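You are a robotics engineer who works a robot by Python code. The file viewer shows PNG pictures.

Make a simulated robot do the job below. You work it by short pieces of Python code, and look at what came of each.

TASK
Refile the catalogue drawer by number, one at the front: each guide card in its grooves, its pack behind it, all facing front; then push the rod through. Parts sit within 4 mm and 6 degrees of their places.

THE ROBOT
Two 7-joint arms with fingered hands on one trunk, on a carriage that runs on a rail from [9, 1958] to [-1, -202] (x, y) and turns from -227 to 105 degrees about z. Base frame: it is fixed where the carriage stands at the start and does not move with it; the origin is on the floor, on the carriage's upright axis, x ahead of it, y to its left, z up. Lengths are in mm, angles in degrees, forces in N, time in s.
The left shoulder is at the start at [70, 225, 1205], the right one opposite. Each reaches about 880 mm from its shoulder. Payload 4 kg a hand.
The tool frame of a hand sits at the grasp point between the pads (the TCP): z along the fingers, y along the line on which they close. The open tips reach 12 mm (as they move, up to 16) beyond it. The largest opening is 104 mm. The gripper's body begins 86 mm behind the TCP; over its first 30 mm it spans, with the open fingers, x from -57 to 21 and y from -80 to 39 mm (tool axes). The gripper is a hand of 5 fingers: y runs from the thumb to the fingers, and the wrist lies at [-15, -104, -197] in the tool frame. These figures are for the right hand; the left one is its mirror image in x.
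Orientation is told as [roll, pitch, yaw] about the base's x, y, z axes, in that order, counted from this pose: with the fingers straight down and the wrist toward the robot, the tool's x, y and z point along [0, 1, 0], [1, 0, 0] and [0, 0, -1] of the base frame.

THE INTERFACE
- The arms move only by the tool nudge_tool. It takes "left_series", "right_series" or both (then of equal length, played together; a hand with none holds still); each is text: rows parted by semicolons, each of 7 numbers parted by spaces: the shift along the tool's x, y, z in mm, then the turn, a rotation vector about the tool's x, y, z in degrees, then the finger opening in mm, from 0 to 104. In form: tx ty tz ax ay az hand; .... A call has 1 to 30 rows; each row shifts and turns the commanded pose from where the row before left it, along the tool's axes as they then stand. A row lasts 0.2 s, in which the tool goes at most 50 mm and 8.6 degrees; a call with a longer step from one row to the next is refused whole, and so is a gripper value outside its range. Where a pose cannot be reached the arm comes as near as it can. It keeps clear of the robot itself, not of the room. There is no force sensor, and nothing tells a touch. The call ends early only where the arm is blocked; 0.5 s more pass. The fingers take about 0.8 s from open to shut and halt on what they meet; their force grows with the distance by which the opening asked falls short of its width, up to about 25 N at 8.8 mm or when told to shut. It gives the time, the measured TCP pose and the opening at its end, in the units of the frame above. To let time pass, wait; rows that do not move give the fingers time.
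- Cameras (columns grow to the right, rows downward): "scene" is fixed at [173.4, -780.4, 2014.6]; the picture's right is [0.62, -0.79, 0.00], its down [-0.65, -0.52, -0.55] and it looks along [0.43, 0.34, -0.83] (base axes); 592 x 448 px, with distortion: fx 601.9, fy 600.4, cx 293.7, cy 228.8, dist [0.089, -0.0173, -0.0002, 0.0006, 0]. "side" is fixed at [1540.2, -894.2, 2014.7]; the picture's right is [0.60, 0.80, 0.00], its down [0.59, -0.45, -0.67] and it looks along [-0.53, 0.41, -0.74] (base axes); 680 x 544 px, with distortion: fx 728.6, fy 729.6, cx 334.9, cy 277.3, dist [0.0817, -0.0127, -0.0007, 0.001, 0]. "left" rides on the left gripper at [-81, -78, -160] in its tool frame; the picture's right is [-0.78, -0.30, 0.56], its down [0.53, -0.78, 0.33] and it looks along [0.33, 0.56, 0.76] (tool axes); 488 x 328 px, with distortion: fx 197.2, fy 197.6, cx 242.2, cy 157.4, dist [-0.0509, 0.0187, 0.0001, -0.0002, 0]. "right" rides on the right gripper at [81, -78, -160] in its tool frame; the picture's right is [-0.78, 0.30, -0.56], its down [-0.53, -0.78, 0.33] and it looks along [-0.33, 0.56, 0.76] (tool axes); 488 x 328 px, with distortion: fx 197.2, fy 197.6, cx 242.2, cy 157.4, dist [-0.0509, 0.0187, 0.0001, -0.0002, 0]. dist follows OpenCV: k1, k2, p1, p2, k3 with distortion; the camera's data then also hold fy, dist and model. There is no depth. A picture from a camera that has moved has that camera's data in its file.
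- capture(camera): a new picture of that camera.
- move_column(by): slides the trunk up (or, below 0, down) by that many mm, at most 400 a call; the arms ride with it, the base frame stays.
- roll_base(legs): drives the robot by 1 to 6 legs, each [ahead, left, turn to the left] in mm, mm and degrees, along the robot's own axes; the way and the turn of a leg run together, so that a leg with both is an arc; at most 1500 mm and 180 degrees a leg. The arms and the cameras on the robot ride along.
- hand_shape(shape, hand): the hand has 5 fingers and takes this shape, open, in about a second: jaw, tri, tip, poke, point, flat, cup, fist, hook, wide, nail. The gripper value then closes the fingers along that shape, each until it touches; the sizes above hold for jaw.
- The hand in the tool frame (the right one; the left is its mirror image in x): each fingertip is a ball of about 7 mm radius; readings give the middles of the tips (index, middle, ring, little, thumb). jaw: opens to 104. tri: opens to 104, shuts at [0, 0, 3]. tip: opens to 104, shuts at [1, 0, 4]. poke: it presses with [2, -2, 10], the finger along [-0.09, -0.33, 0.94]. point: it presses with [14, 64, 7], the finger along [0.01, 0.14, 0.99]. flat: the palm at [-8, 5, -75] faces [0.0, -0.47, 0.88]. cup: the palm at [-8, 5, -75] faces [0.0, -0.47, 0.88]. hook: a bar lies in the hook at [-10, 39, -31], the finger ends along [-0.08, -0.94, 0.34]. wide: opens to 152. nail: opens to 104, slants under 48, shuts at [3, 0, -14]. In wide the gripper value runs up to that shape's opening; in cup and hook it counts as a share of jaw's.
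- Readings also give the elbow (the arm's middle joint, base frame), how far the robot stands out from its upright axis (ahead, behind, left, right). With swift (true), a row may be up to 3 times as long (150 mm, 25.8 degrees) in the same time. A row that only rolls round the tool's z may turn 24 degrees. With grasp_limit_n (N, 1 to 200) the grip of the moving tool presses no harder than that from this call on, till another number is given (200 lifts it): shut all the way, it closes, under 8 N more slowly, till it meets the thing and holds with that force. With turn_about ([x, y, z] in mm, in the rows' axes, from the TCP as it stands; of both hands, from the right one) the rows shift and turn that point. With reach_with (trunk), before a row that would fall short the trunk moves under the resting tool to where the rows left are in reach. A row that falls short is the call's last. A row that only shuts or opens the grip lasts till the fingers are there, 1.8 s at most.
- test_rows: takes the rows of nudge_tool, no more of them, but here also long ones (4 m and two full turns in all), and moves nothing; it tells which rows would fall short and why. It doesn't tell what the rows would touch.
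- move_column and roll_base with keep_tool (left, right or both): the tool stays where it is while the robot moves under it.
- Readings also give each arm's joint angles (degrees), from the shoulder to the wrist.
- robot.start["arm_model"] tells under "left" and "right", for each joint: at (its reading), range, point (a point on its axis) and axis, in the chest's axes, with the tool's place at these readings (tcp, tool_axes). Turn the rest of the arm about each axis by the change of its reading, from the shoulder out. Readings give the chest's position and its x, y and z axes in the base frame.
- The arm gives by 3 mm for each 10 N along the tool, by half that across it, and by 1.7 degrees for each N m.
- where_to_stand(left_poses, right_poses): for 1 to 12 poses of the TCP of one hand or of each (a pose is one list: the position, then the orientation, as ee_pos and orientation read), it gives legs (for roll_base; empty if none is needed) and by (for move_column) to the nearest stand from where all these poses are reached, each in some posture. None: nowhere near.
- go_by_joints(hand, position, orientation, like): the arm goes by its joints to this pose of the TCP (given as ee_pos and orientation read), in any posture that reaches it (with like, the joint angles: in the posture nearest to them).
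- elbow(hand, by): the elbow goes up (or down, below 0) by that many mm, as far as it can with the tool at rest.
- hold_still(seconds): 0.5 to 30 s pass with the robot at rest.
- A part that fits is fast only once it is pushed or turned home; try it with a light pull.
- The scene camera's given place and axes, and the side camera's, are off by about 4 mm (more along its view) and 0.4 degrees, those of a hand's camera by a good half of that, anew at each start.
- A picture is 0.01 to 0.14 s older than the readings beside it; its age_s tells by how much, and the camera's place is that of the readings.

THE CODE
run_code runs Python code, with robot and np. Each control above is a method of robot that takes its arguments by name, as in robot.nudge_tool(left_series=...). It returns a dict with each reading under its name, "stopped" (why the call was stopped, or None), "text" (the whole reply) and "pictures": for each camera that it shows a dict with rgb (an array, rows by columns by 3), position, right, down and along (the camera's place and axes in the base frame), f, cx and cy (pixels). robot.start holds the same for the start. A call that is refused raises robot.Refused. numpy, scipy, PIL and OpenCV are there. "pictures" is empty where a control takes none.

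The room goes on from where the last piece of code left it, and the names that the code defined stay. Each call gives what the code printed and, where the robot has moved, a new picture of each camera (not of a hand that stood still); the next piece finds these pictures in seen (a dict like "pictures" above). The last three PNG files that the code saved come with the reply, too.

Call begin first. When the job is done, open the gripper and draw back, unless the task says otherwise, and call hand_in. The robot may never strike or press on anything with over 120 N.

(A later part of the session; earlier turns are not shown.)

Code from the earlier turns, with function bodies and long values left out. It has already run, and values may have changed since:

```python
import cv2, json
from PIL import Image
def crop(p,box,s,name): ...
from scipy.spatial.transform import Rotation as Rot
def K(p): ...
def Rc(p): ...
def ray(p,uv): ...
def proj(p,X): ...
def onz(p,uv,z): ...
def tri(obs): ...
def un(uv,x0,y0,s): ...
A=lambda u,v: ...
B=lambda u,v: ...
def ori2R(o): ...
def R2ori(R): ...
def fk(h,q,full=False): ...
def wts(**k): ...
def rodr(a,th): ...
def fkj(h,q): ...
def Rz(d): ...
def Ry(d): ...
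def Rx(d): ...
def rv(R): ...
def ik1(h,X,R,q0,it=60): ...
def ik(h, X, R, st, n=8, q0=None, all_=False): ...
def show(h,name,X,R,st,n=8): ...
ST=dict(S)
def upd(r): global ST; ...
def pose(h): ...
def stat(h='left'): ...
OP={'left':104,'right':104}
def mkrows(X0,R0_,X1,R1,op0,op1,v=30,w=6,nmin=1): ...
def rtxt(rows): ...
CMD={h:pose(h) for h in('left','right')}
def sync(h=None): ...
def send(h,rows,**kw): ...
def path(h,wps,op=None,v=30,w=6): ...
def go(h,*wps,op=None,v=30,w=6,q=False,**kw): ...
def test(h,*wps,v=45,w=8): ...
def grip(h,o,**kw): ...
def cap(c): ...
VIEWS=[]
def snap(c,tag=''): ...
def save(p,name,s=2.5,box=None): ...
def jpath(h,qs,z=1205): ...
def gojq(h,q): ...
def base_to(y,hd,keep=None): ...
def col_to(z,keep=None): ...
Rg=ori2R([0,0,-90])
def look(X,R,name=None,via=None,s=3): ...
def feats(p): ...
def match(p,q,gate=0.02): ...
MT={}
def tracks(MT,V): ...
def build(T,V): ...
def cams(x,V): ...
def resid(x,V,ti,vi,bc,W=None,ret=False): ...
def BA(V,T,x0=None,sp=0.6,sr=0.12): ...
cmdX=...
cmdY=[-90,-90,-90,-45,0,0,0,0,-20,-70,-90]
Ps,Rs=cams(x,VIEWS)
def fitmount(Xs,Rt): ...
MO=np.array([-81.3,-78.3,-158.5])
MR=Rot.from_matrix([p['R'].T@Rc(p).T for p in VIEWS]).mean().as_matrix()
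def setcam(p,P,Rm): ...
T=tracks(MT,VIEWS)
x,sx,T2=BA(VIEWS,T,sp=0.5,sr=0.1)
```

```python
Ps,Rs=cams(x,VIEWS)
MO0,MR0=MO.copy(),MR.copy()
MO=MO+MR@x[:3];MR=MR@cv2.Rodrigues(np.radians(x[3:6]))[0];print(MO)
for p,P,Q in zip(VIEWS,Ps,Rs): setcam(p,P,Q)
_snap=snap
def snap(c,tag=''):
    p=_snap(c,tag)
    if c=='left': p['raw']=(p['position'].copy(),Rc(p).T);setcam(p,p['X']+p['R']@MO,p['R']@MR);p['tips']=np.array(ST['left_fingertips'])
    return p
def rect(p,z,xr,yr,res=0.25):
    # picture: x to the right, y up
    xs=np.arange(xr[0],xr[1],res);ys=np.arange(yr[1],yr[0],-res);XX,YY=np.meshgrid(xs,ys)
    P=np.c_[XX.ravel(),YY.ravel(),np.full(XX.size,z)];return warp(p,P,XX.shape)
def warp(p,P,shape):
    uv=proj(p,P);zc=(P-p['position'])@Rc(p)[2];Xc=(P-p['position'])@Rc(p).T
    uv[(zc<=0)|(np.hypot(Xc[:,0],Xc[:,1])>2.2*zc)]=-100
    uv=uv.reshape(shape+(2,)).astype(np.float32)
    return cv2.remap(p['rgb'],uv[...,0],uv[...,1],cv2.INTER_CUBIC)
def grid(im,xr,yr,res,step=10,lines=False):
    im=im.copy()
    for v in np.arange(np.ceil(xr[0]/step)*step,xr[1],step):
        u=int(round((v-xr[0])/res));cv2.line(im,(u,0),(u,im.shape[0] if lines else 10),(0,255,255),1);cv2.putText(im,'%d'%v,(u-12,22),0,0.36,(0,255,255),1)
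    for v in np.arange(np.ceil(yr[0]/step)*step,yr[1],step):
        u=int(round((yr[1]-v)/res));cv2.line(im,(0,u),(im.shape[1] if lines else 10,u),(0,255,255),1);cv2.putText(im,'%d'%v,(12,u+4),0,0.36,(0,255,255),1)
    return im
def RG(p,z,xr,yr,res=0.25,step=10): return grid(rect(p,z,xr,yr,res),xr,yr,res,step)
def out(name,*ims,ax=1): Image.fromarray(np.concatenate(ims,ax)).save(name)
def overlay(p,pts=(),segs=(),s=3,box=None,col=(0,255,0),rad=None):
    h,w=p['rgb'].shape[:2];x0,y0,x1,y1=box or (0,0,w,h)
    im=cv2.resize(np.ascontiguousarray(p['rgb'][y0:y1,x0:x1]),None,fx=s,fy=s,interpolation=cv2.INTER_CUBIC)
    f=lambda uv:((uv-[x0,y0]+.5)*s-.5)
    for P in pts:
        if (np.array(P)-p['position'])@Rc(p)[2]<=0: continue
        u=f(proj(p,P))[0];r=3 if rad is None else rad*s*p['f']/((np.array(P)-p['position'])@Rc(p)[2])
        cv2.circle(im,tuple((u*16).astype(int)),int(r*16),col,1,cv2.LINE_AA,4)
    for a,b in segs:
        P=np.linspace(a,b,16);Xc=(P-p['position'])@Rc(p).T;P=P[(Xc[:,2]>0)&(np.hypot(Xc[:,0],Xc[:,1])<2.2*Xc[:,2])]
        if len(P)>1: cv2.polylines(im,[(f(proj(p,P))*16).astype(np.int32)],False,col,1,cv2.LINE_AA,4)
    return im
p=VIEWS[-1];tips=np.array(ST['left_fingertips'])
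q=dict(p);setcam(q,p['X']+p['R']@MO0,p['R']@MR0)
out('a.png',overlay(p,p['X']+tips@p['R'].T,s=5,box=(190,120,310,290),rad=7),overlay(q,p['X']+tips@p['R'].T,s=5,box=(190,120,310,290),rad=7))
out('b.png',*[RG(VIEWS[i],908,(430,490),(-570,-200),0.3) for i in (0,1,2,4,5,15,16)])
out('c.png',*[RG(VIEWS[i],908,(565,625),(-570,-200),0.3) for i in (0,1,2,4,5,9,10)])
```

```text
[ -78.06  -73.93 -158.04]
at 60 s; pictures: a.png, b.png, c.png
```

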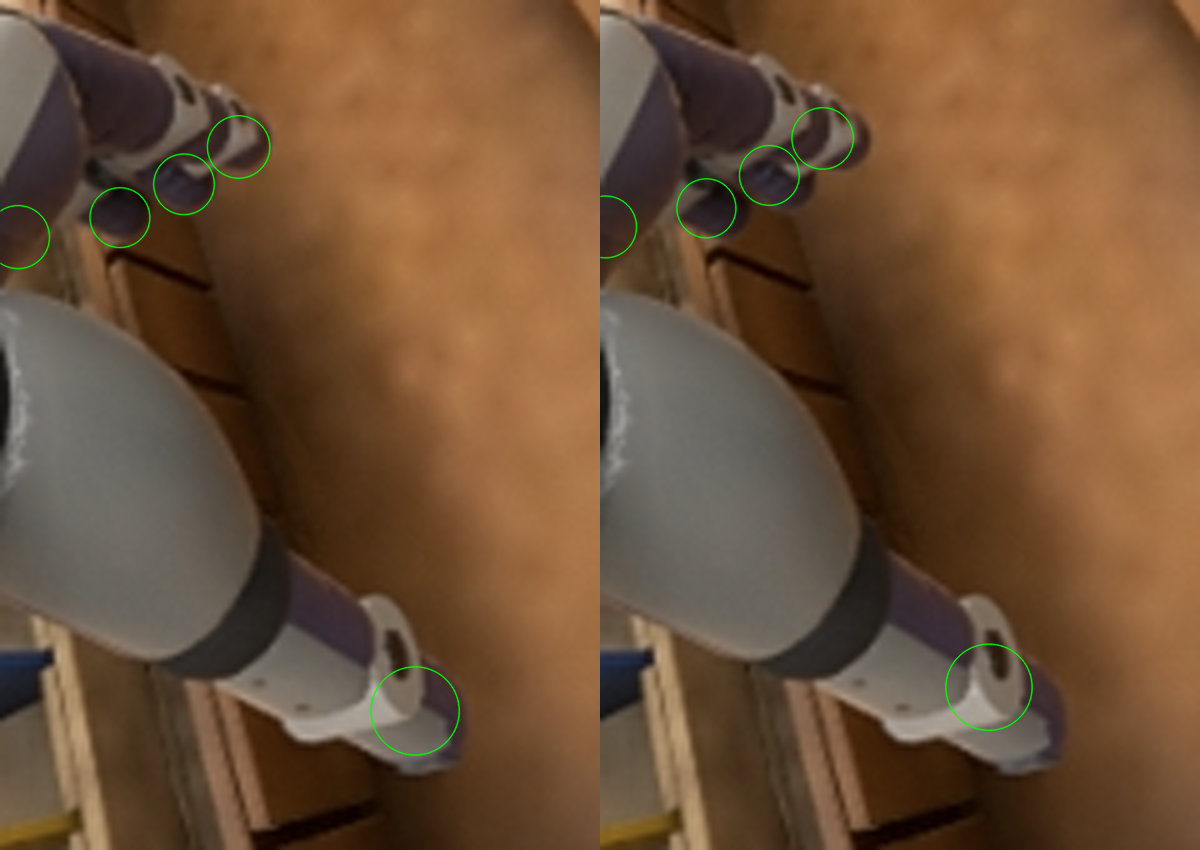

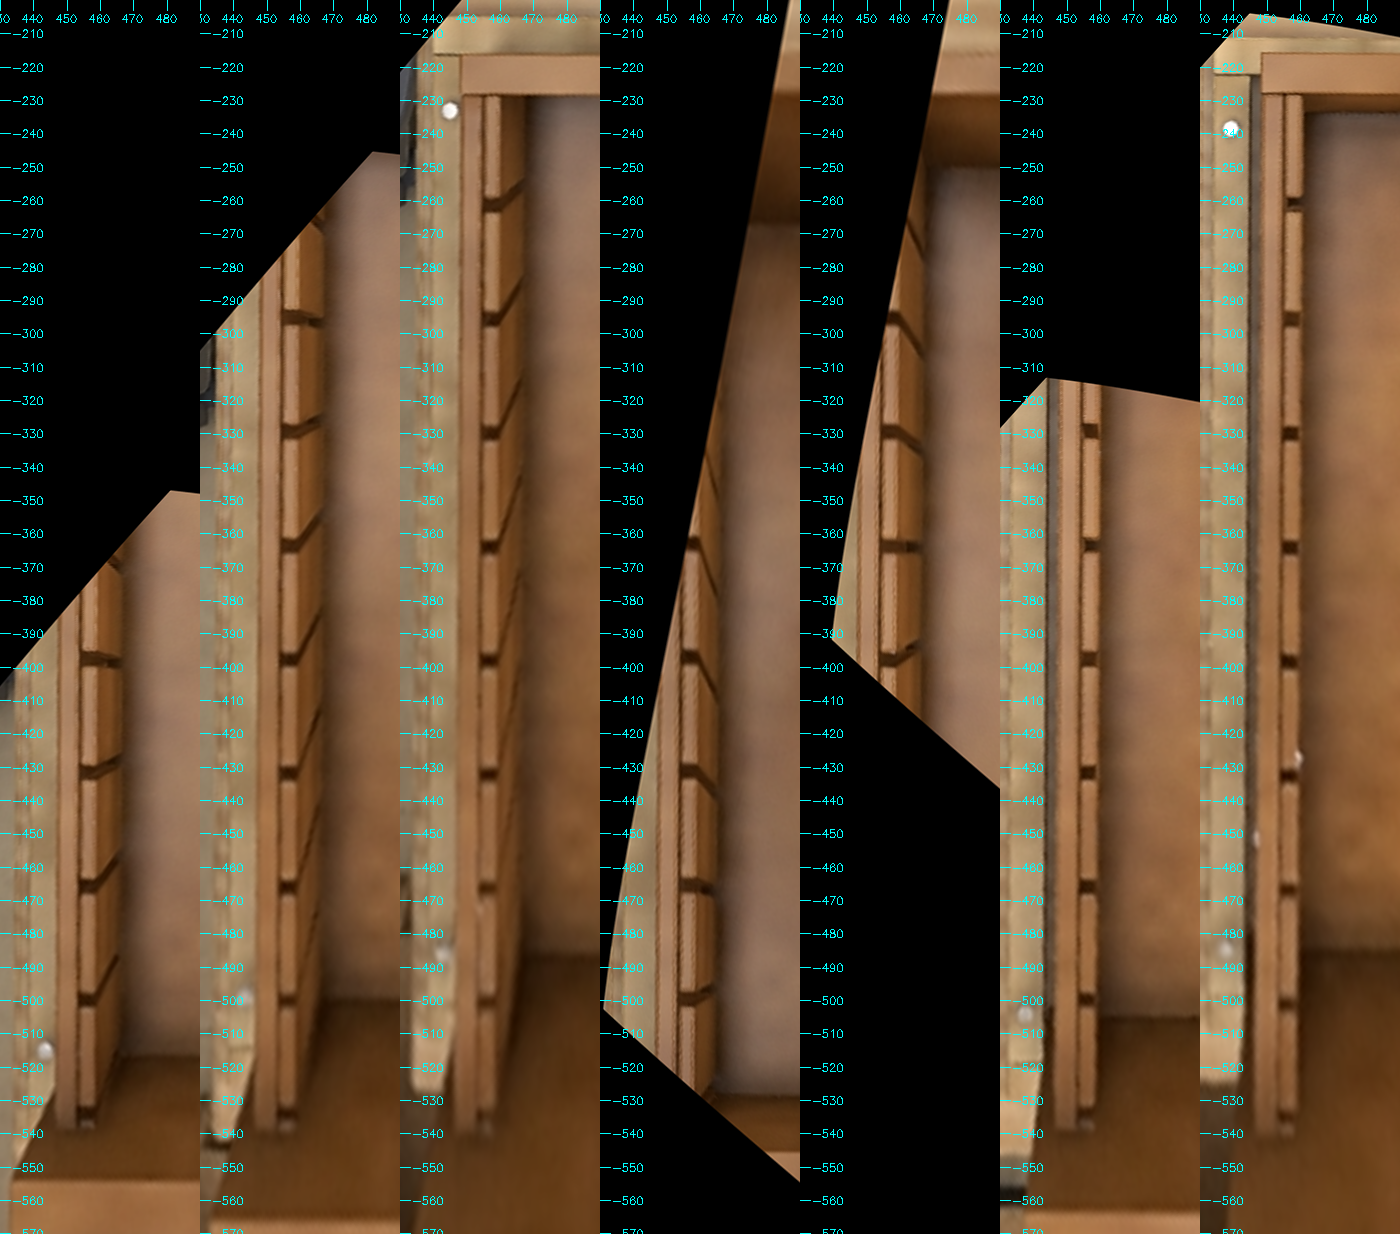

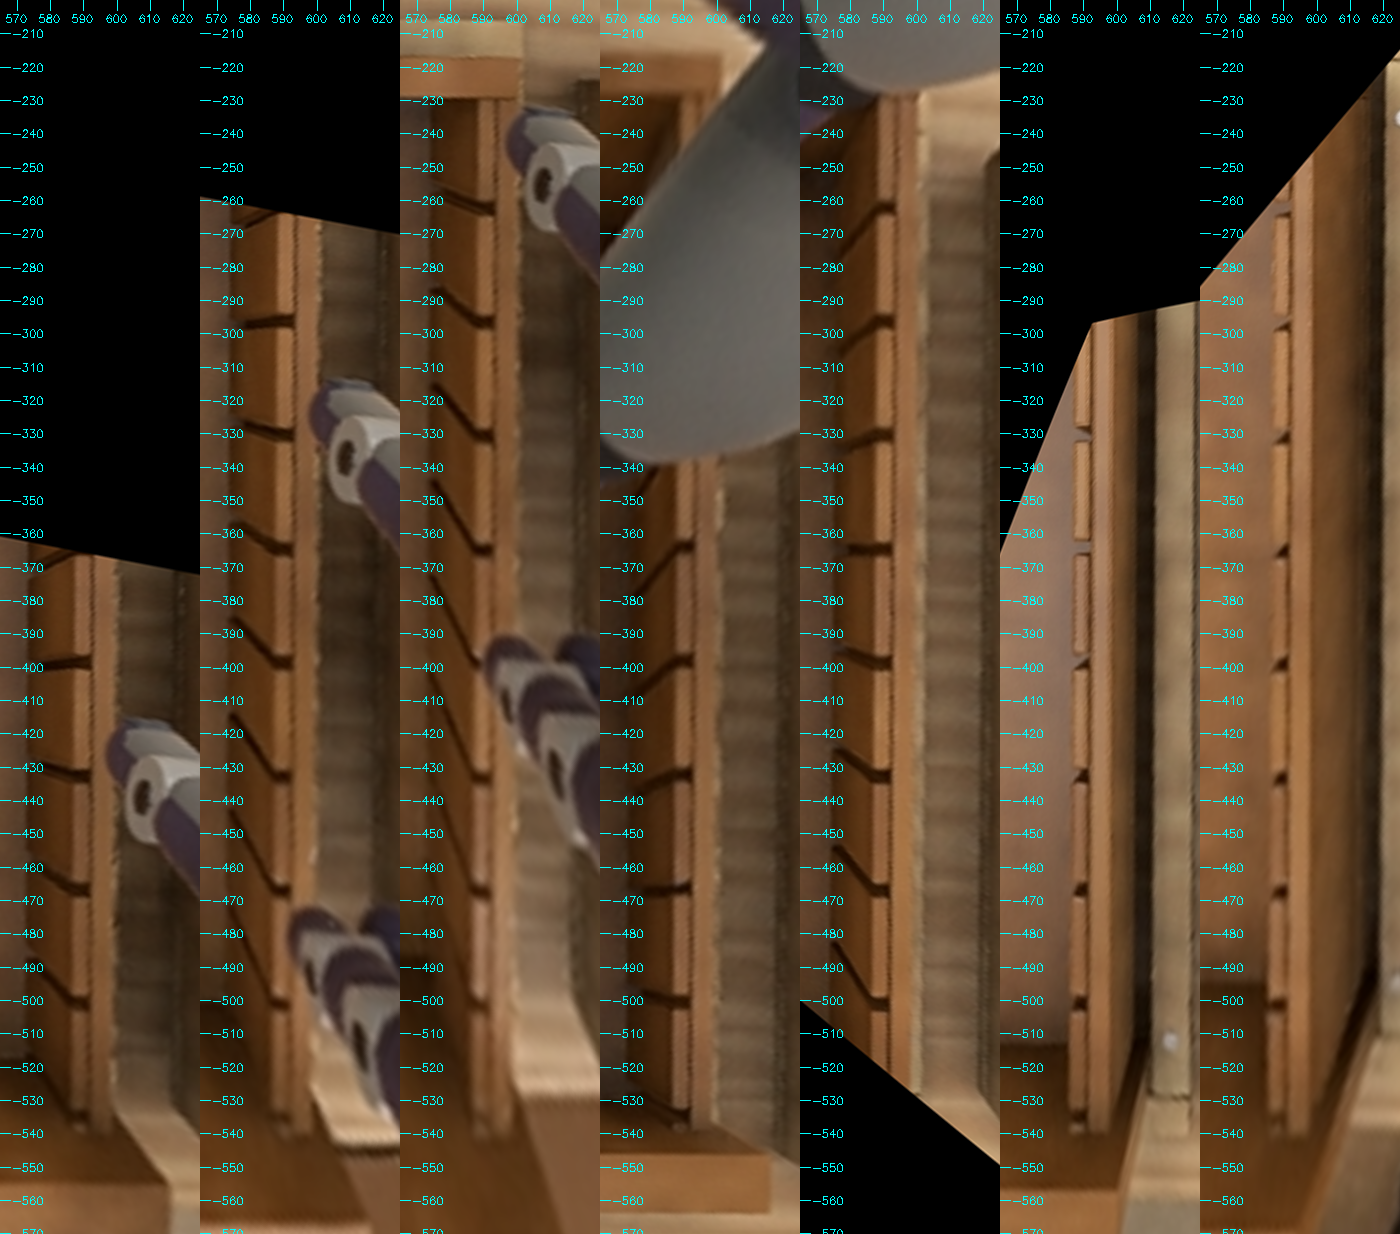

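```python
out('a.png',*[RG(VIEWS[i],942,(645,800),(-560,-220),0.33) for i in (7,8,9)])
out('b.png',*[RG(VIEWS[i],964,(645,800),(-560,-220),0.33) for i in (7,8,10)])
def recty(p,y,xr,zr,res=0.25,slope=0):
    xs=np.arange(xr[0],xr[1],res);zs=np.arange(zr[1],zr[0],-res);XX,ZZ=np.meshgrid(xs,zs)
    P=np.c_[XX.ravel(),y+slope*(XX.ravel()-np.mean(xr)),ZZ.ravel()];return grid(warp(p,P,XX.shape),xr,zr,res)
out('c.png',np.concatenate([recty(VIEWS[i],-537,(640,805),(850,980),0.3) for i in (7,8)],1),np.concatenate([recty(VIEWS[i],-537,(640,805),(850,980),0.3) for i in (9,11)],1),ax=0)
```

```text
at 60 s; pictures: a.png, b.png, c.png
```

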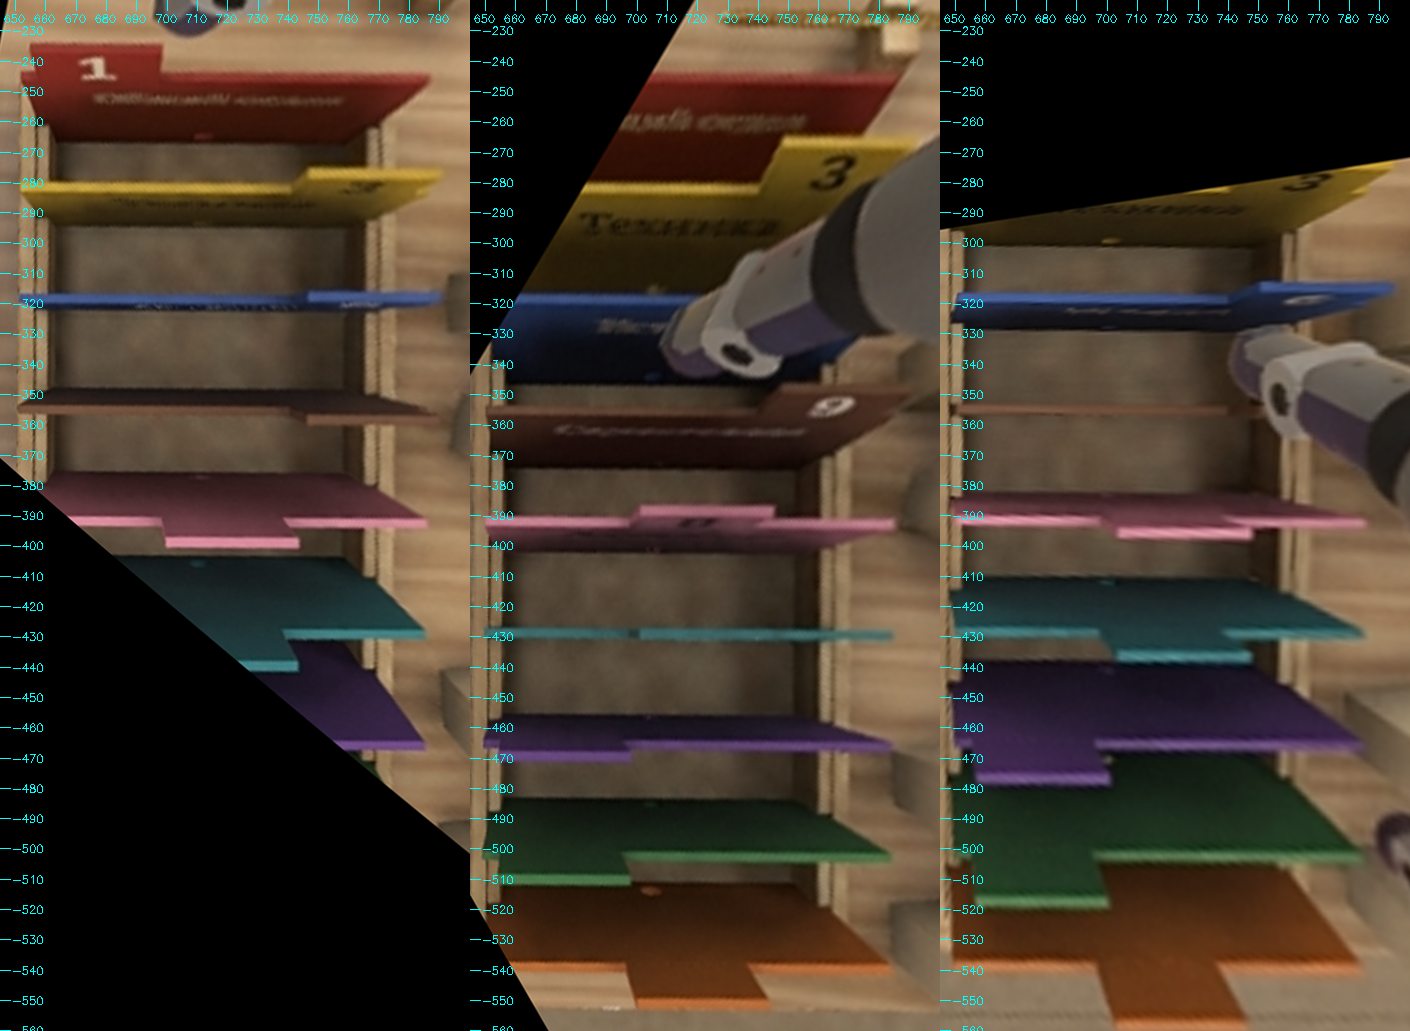

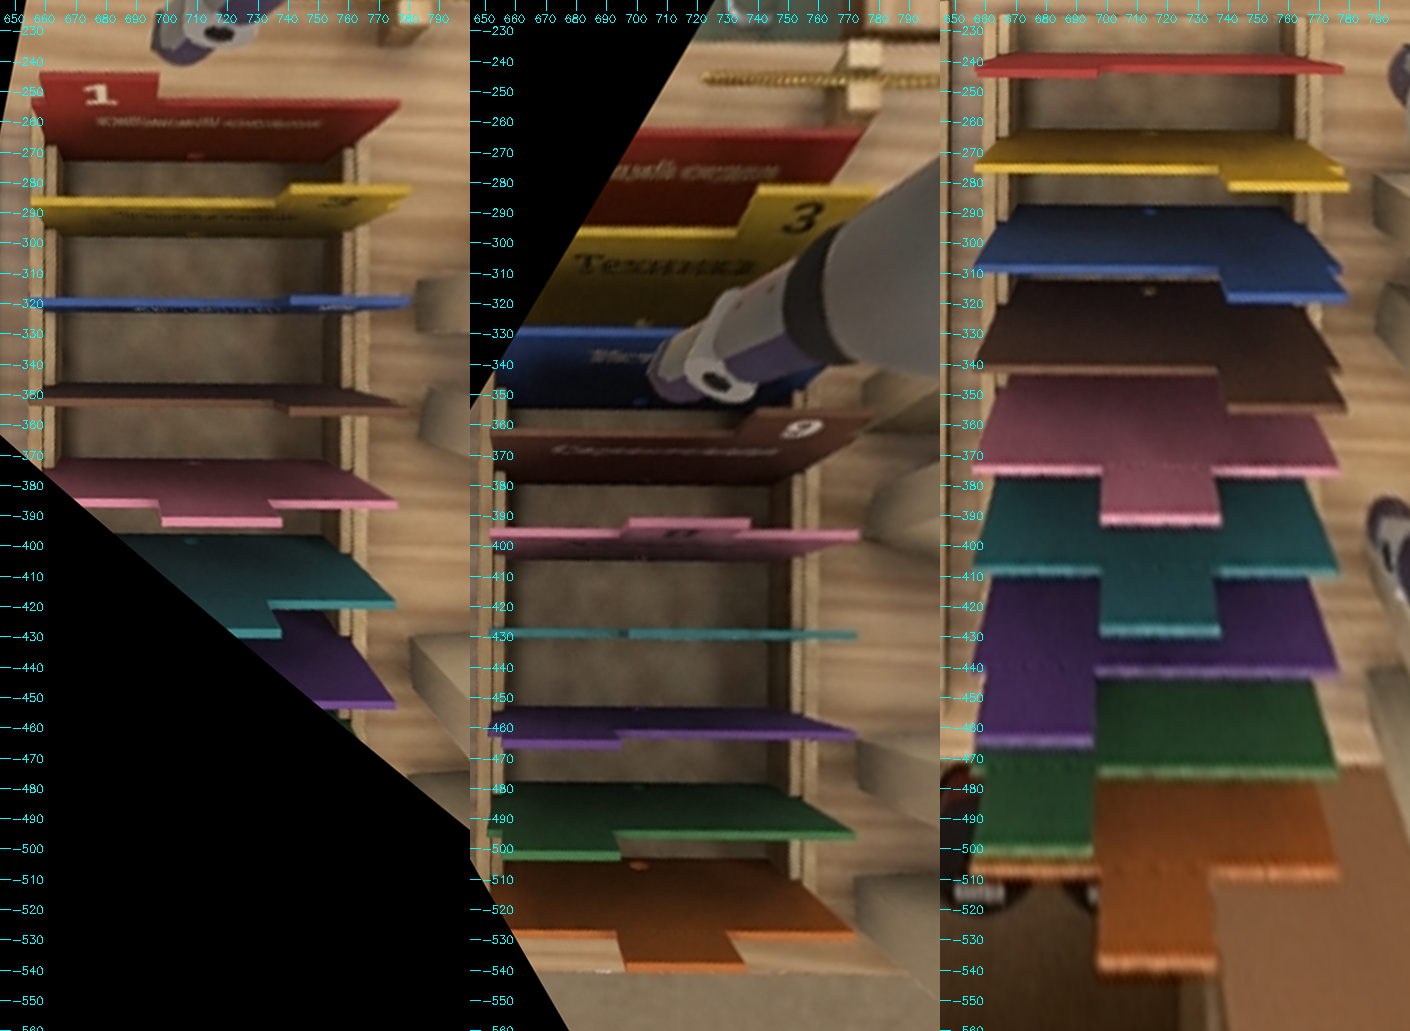

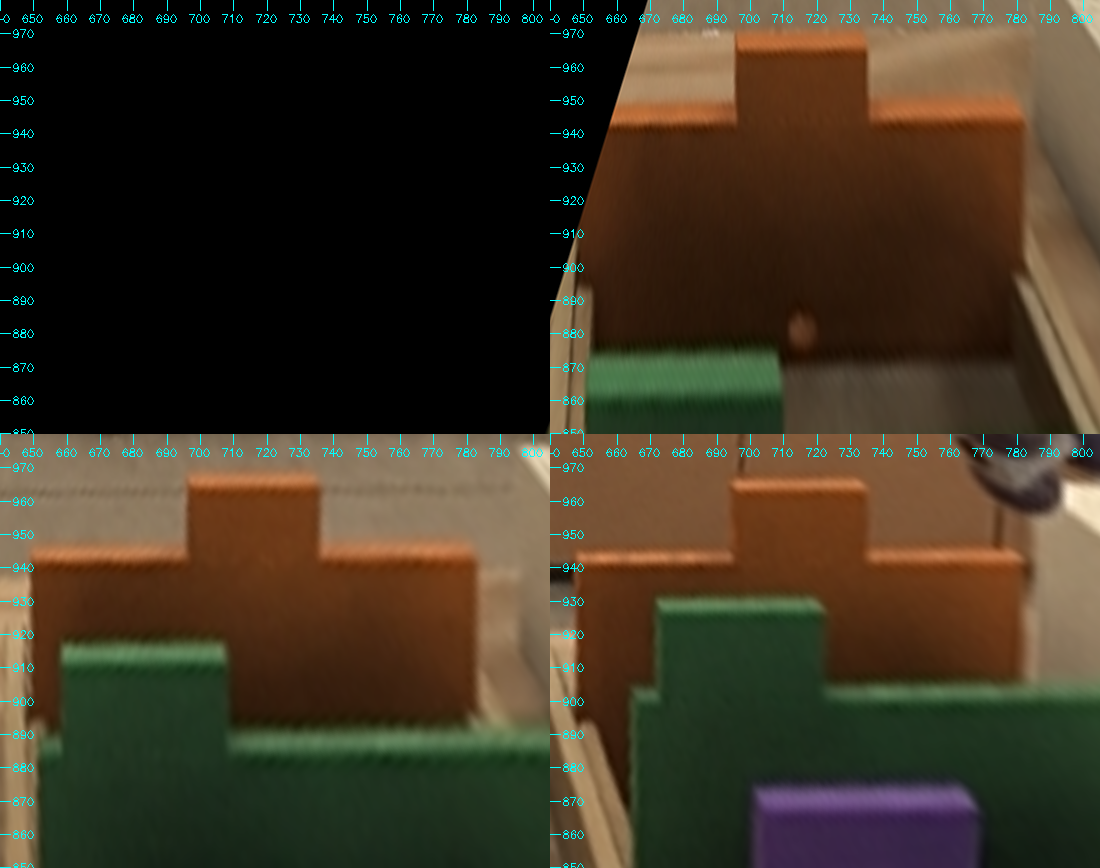

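```python
np.set_printoptions(precision=1)
go('left',([560,-380,1060],Rg))
def shape(s,h='left'):
    r=upd(robot.hand_shape(shape=s,hand=h));OP[h]={'wide':152}.get(s,104);print(s,ST[h+'_opening'],ST[h+'_fingertips'])
shape('wide');ims=[overlay(snap('left'),s=1.5)]
for o in [140,125,116]:
    grip('left',o);print(ST['left_fingertips'])
ims.append(overlay(snap('left'),s=1.5));a=overlay(cap('side'),s=4,box=(200,60,383,200))
shape('tri')
for o in [50,30,20,10,0]:
    grip('left',o);print(ST['left_fingertips'])
    if o in(20,0): ims.append(overlay(snap('left'),s=1.5))
b=overlay(cap('side'),s=4,box=(200,60,383,200))
out('a.png',np.concatenate(ims[:2],1),np.concatenate(ims[2:],1),ax=0);out('b.png',a,b)
```

```text
left t=62 [ 559.6 -377.8 1060.9] [  0.3   0.  -90.2] open 103.8 q [ 58.  65. -40. 110.  88. -76.  -6.] elb [ 524.   18. 1136.] base [1.2, -200.5, -46.2] chest z 1202.4
   err [-0.4  2.2  0.9] [-0.  -0.3 -0.2]
wide 148.6 [[-6.0, 81.8, -13.2], [10.7, 79.5, -11.1], [27.7, 81.0, -15.6], [43.4, 73.2, -33.2], [0.9, -83.4, -14.2]]
opening 140.9
[[-5.2, 76.5, -9.2], [11.3, 77.7, -8.1], [28.0, 78.0, -11.7], [44.4, 71.7, -31.2], [-0.5, -76.9, -8.9]]
opening 124.8
[[-5.9, 69.1, -2.4], [10.3, 68.6, -3.2], [27.2, 69.7, -4.8], [43.0, 66.9, -26.2], [0.5, -70.8, -3.4]]
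opening 115.3
[[-6.7, 63.4, -0.6], [11.4, 64.5, 0.9], [27.1, 66.5, -2.8], [43.2, 62.5, -22.7], [-0.5, -64.8, -1.3]]
tri 100.9 [[-7.9, 58.8, 3.5], [9.4, 59.6, 3.1], [24.7, -7.1, -52.1], [37.0, -8.2, -56.5], [-0.9, -60.0, 0.6]]
opening 48.9
[[-8.5, 30.4, 4.1], [9.4, 32.3, 4.0], [25.0, -6.8, -54.0], [37.6, -7.8, -62.5], [0.0, -32.8, 2.6]]
opening 29.2
[[-9.4, 22.4, 3.3], [9.4, 21.7, 3.4], [25.0, -6.8, -54.0], [36.2, -8.1, -62.3], [0.0, -22.3, 3.2]]
opening 19.3
[[-9.2, 17.7, 4.2], [8.9, 17.3, 3.8], [25.0, -6.8, -54.0], [36.6, -8.2, -62.1], [-0.5, -17.4, 3.2]]
opening 11.1
[[-9.1, 11.1, 4.0], [8.1, 11.6, 2.9], [25.4, -7.0, -55.5], [36.0, -8.1, -61.7], [-0.1, -11.0, 1.1]]
opening 0.2
[[-6.6, 3.4, 3.4], [7.6, 2.1, 3.6], [24.5, -6.7, -58.4], [37.0, -8.3, -64.3], [-0.6, -3.8, 1.4]]
at 73 s; pictures: scene, left, side, a.png, b.png
```

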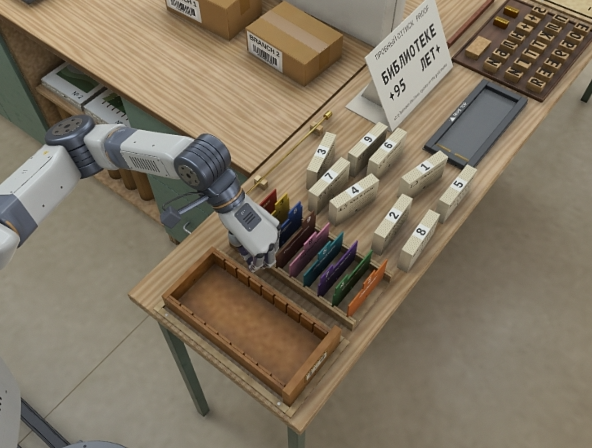

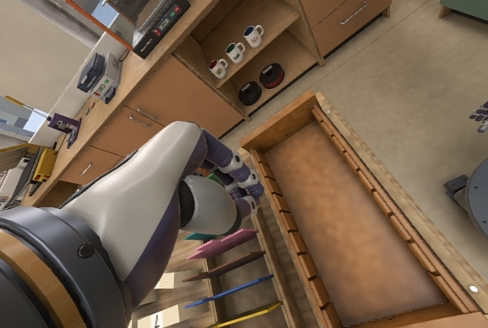

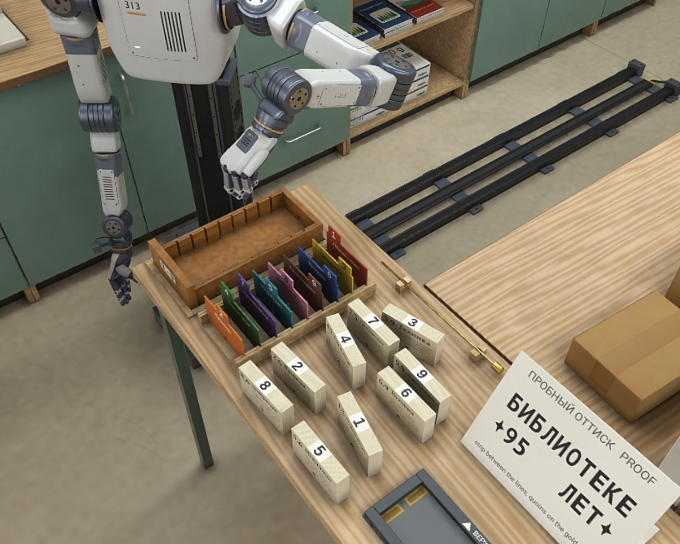

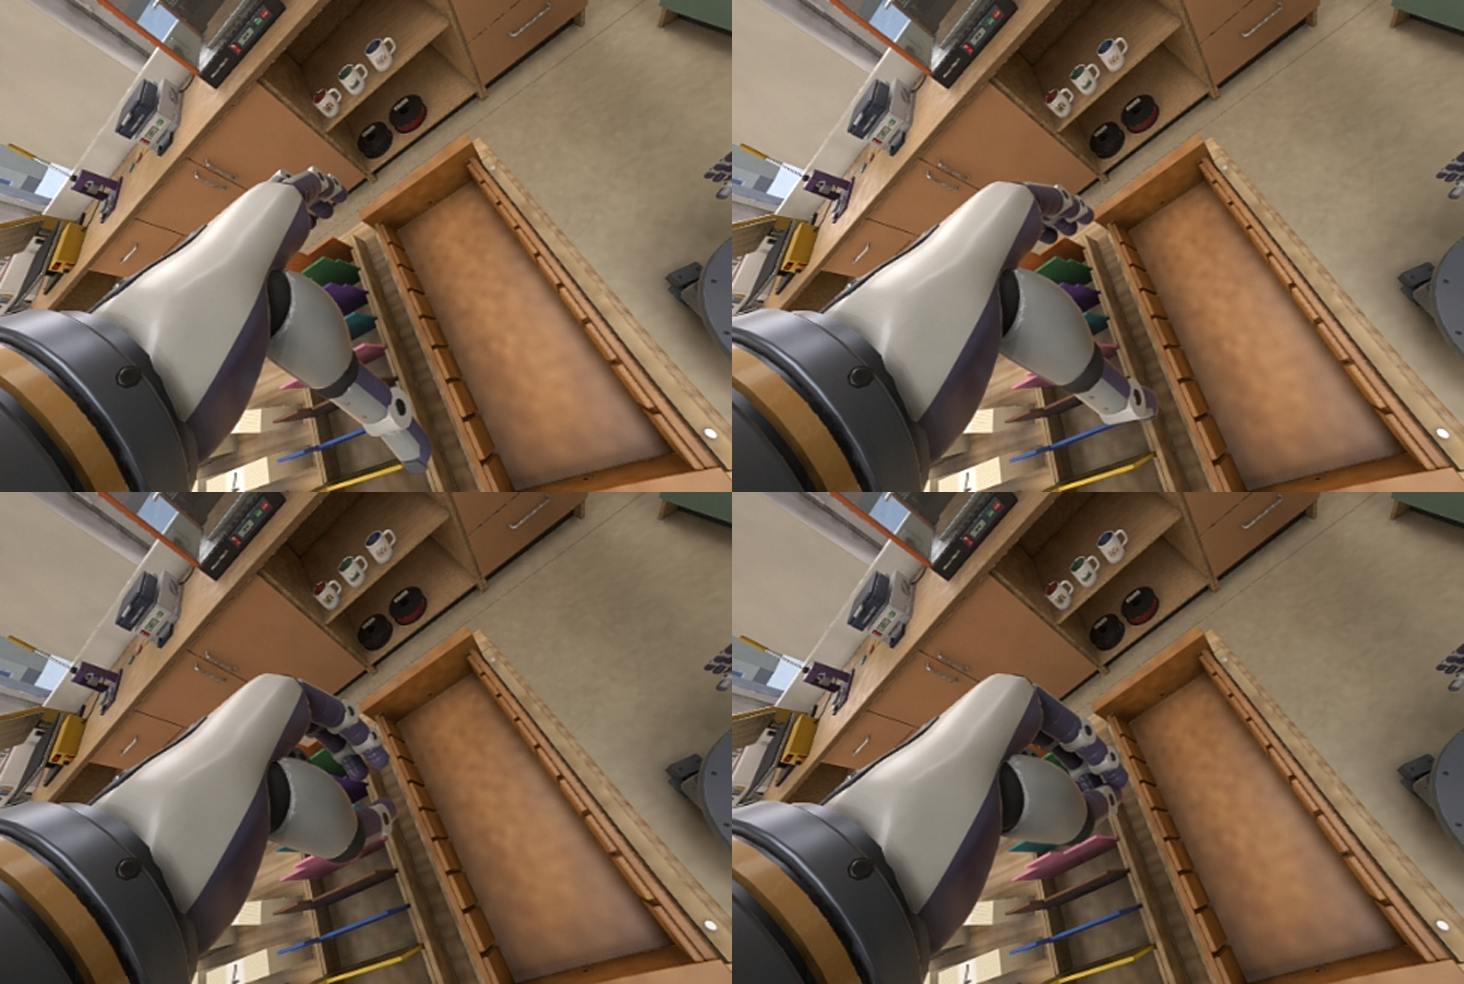

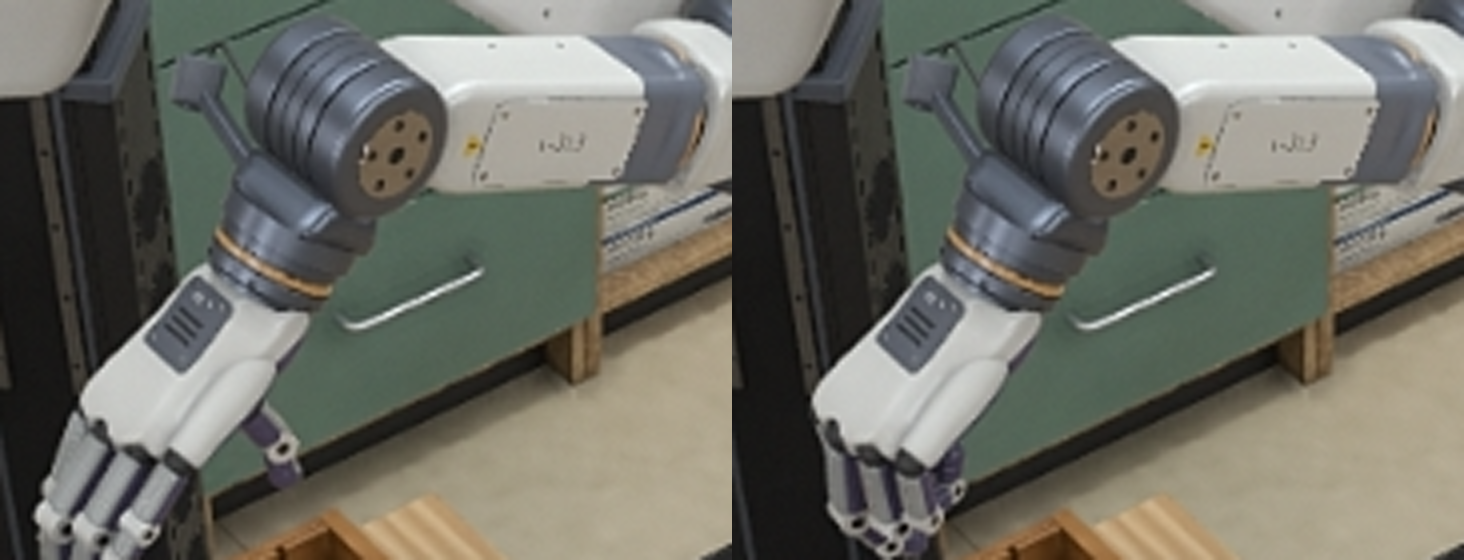

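```python
out('a.png',np.concatenate([recty(VIEWS[i],-539.3,(435,615),(850,945),0.27,-0.0065) for i in (0,2)],1),np.concatenate([recty(VIEWS[i],-539.3,(435,615),(850,945),0.27,-0.0065) for i in (15,16)],1),np.concatenate([recty(VIEWS[i],-228.5,(435,615),(850,945),0.27,-0.0065) for i in (4,3)],1),ax=0)
out('b.png',np.concatenate([recty(VIEWS[7],-246.5,(640,805),(850,980),0.27),recty(VIEWS[8],-283.3,(640,805),(850,980),0.27)],1),np.concatenate([recty(VIEWS[10],-353.8,(640,805),(850,980),0.27),recty(VIEWS[10],-317,(640,805),(850,980),0.27)],1),ax=0)
```

```text
at 73 s; pictures: a.png, b.png
```

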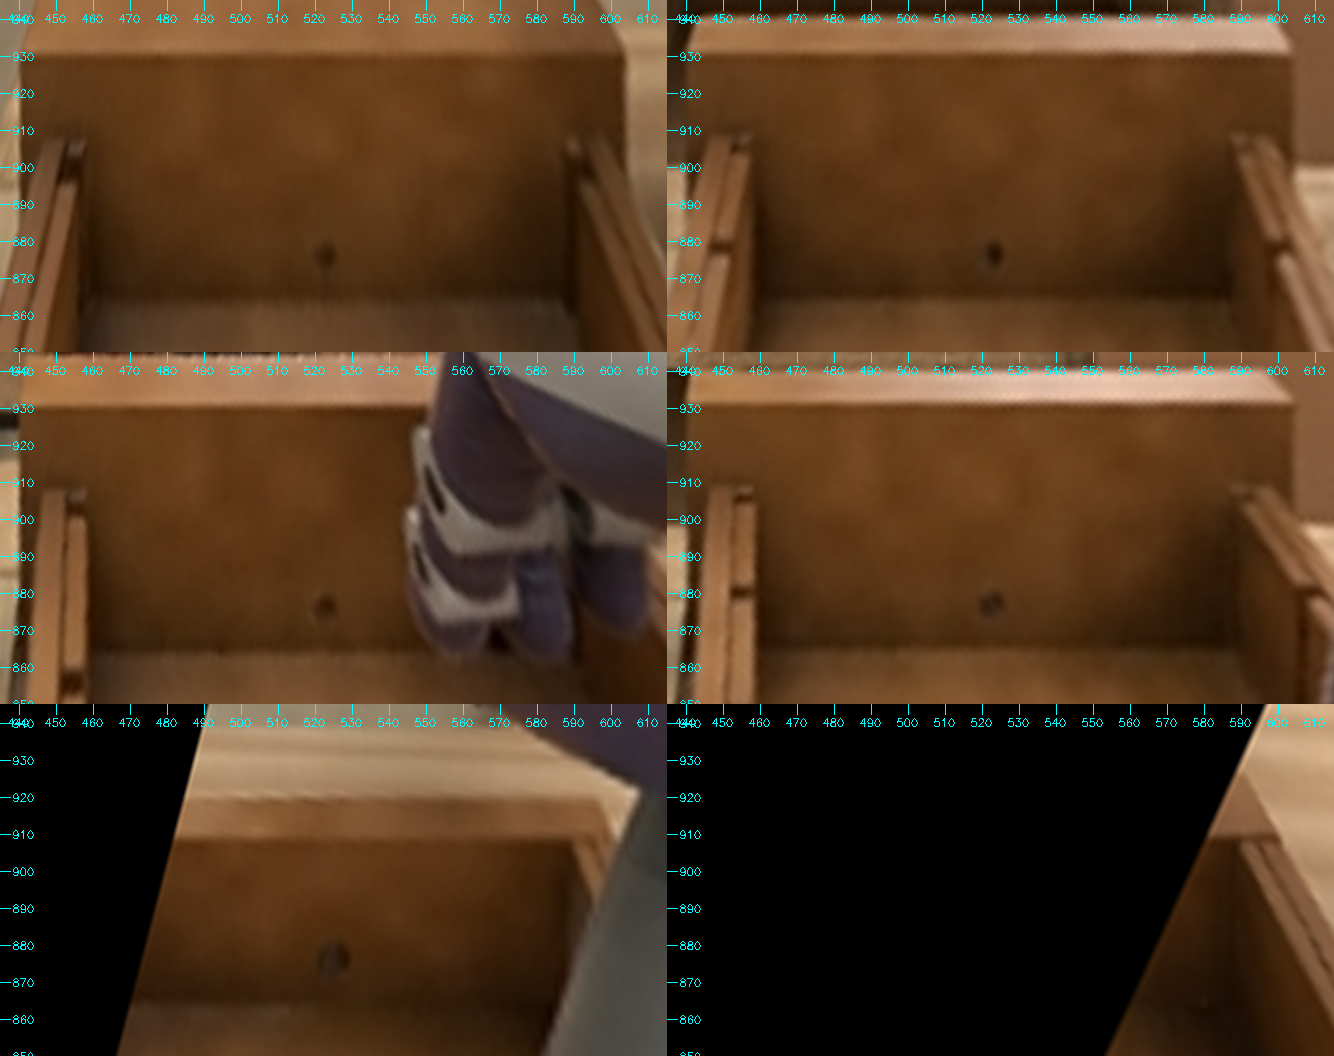

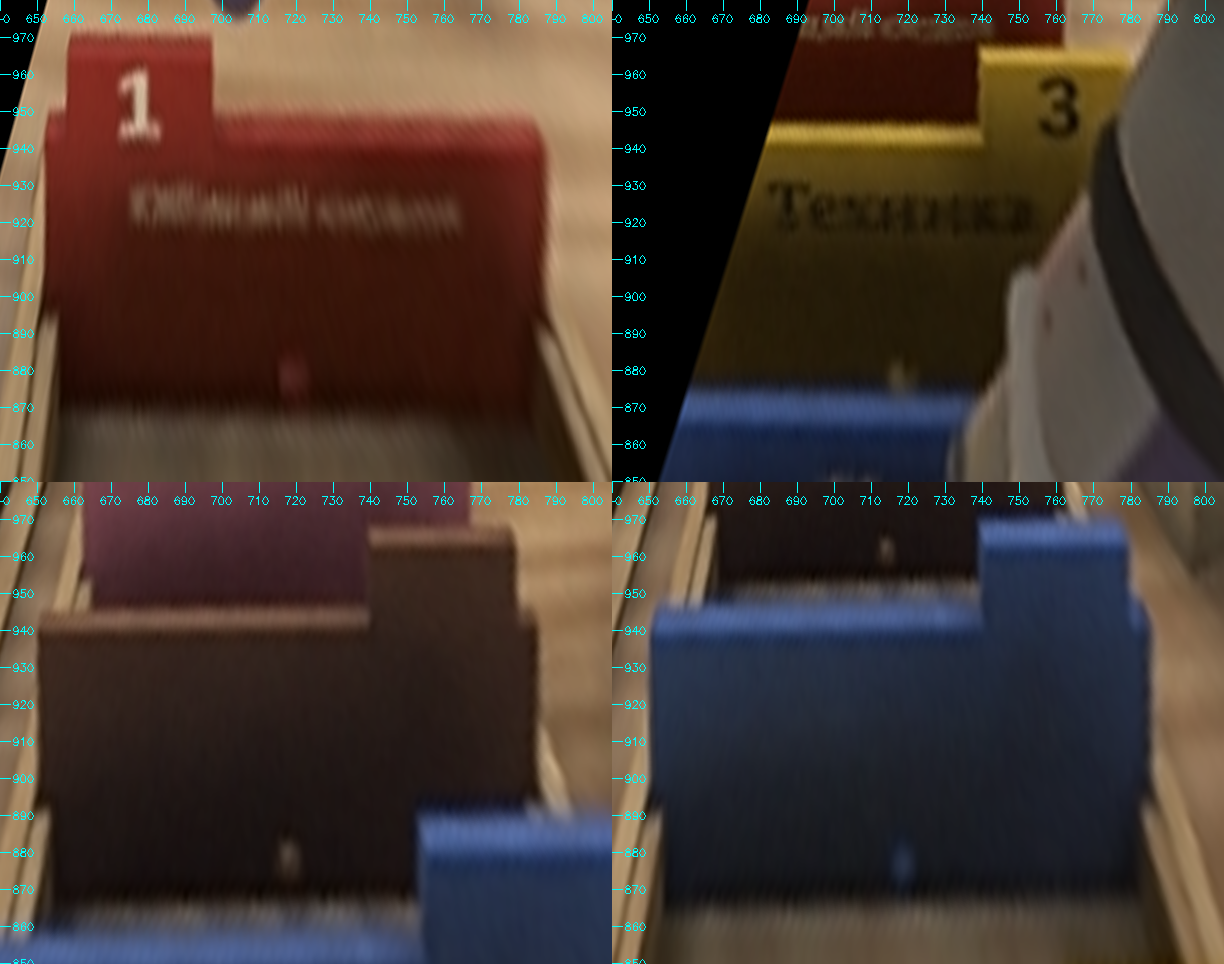

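```python
YAW=-0.38
Rg=ori2R([0,0,-90+YAW]);Rp=ori2R([0,0,YAW]);RD=Rz(YAW)
TAB={k:[42,-42,0][k%3] for k in range(1,10)}
order=[1,3,6,9,8,5,7,4,2]
RACK={k:np.array([719.3-0.0095*36.8*i,-245-36.8*i,867.]) for i,k in enumerate(order)}
GRV={k:np.array([522.5+0.0072*34.1*(k-1),-534.2+34.09*(k-1),864.5]) for k in range(1,10)}
def mv(X,R=None,h='left',v=30,w=6,tol=0.6,rt=0.2,n=3,op=None,q=False,via=(),**kw):
    sync(h);X=np.array(X,float);R=pose(h)[1] if R is None else R
    r=go(h,*via,(X,R),v=v,w=w,op=op,q=True,**kw)
    for i in range(n):
        if r.get('stopped'): break
        Xm,Rm=pose(h)
        if np.abs(Xm-X).max()<tol and np.degrees(np.abs(rv(Rm@R.T))).max()<rt: break
        if np.linalg.norm(Xm-X)>8: print('LARGE ERROR');break
        sync(h);r=go(h,(X,R),q=True)
    Xm,Rm=pose(h)
    if not q: stat(h);print('   err',(Xm-X).round(1),np.degrees(rv(Rm@R.T)).round(2).tolist())
    return r
def rel(d,h='left',v=10,q=False,op=None,**kw):
    X,R=CMD[h];return go(h,(X+np.array(d,float),R),v=v,q=q,op=op,**kw)
def tabpt(k): return RACK[k]+RD@np.array([TAB[k],0,89.5])
grip('left',22)
mv(tabpt(1)+[0,0,25],Rg,via=[(tabpt(1)+[0,0,90],Rg)])
mv(tabpt(1),Rg,v=10)
p=snap('left');save(p,'a.png',5,(150,100,400,300))
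out('b.png',overlay(cap('side'),s=6,box=(290,180,410,310)),overlay(cap('scene'),s=6,box=(200,130,320,260)))
```

```text
opening 21.7
left t=78 [ 675.2 -244.6  981.7] [  0.2  -0.1 -90.2] open 22.2 q [ 38.  82. -36.  93. 108. -63. -42.] elb [ 483.  104. 1167.] base [1.2, -200.5, -46.2] chest z 1203.4
   err [-2.1  0.1  0.2] [-0.1, -0.2, 0.18]
left t=81 [ 677.3 -246.2  956.2] [ -0.1   0.2 -90.7] open 22.2 q [ 36.  81. -37.  92. 107. -61. -44.] elb [ 485.   99. 1161.] base [1.2, -200.5, -46.2] chest z 1203.4
   err [-0.  -1.5 -0.3] [0.2, 0.1, -0.32]
at 81 s; pictures: scene, left, side, a.png, b.png
```

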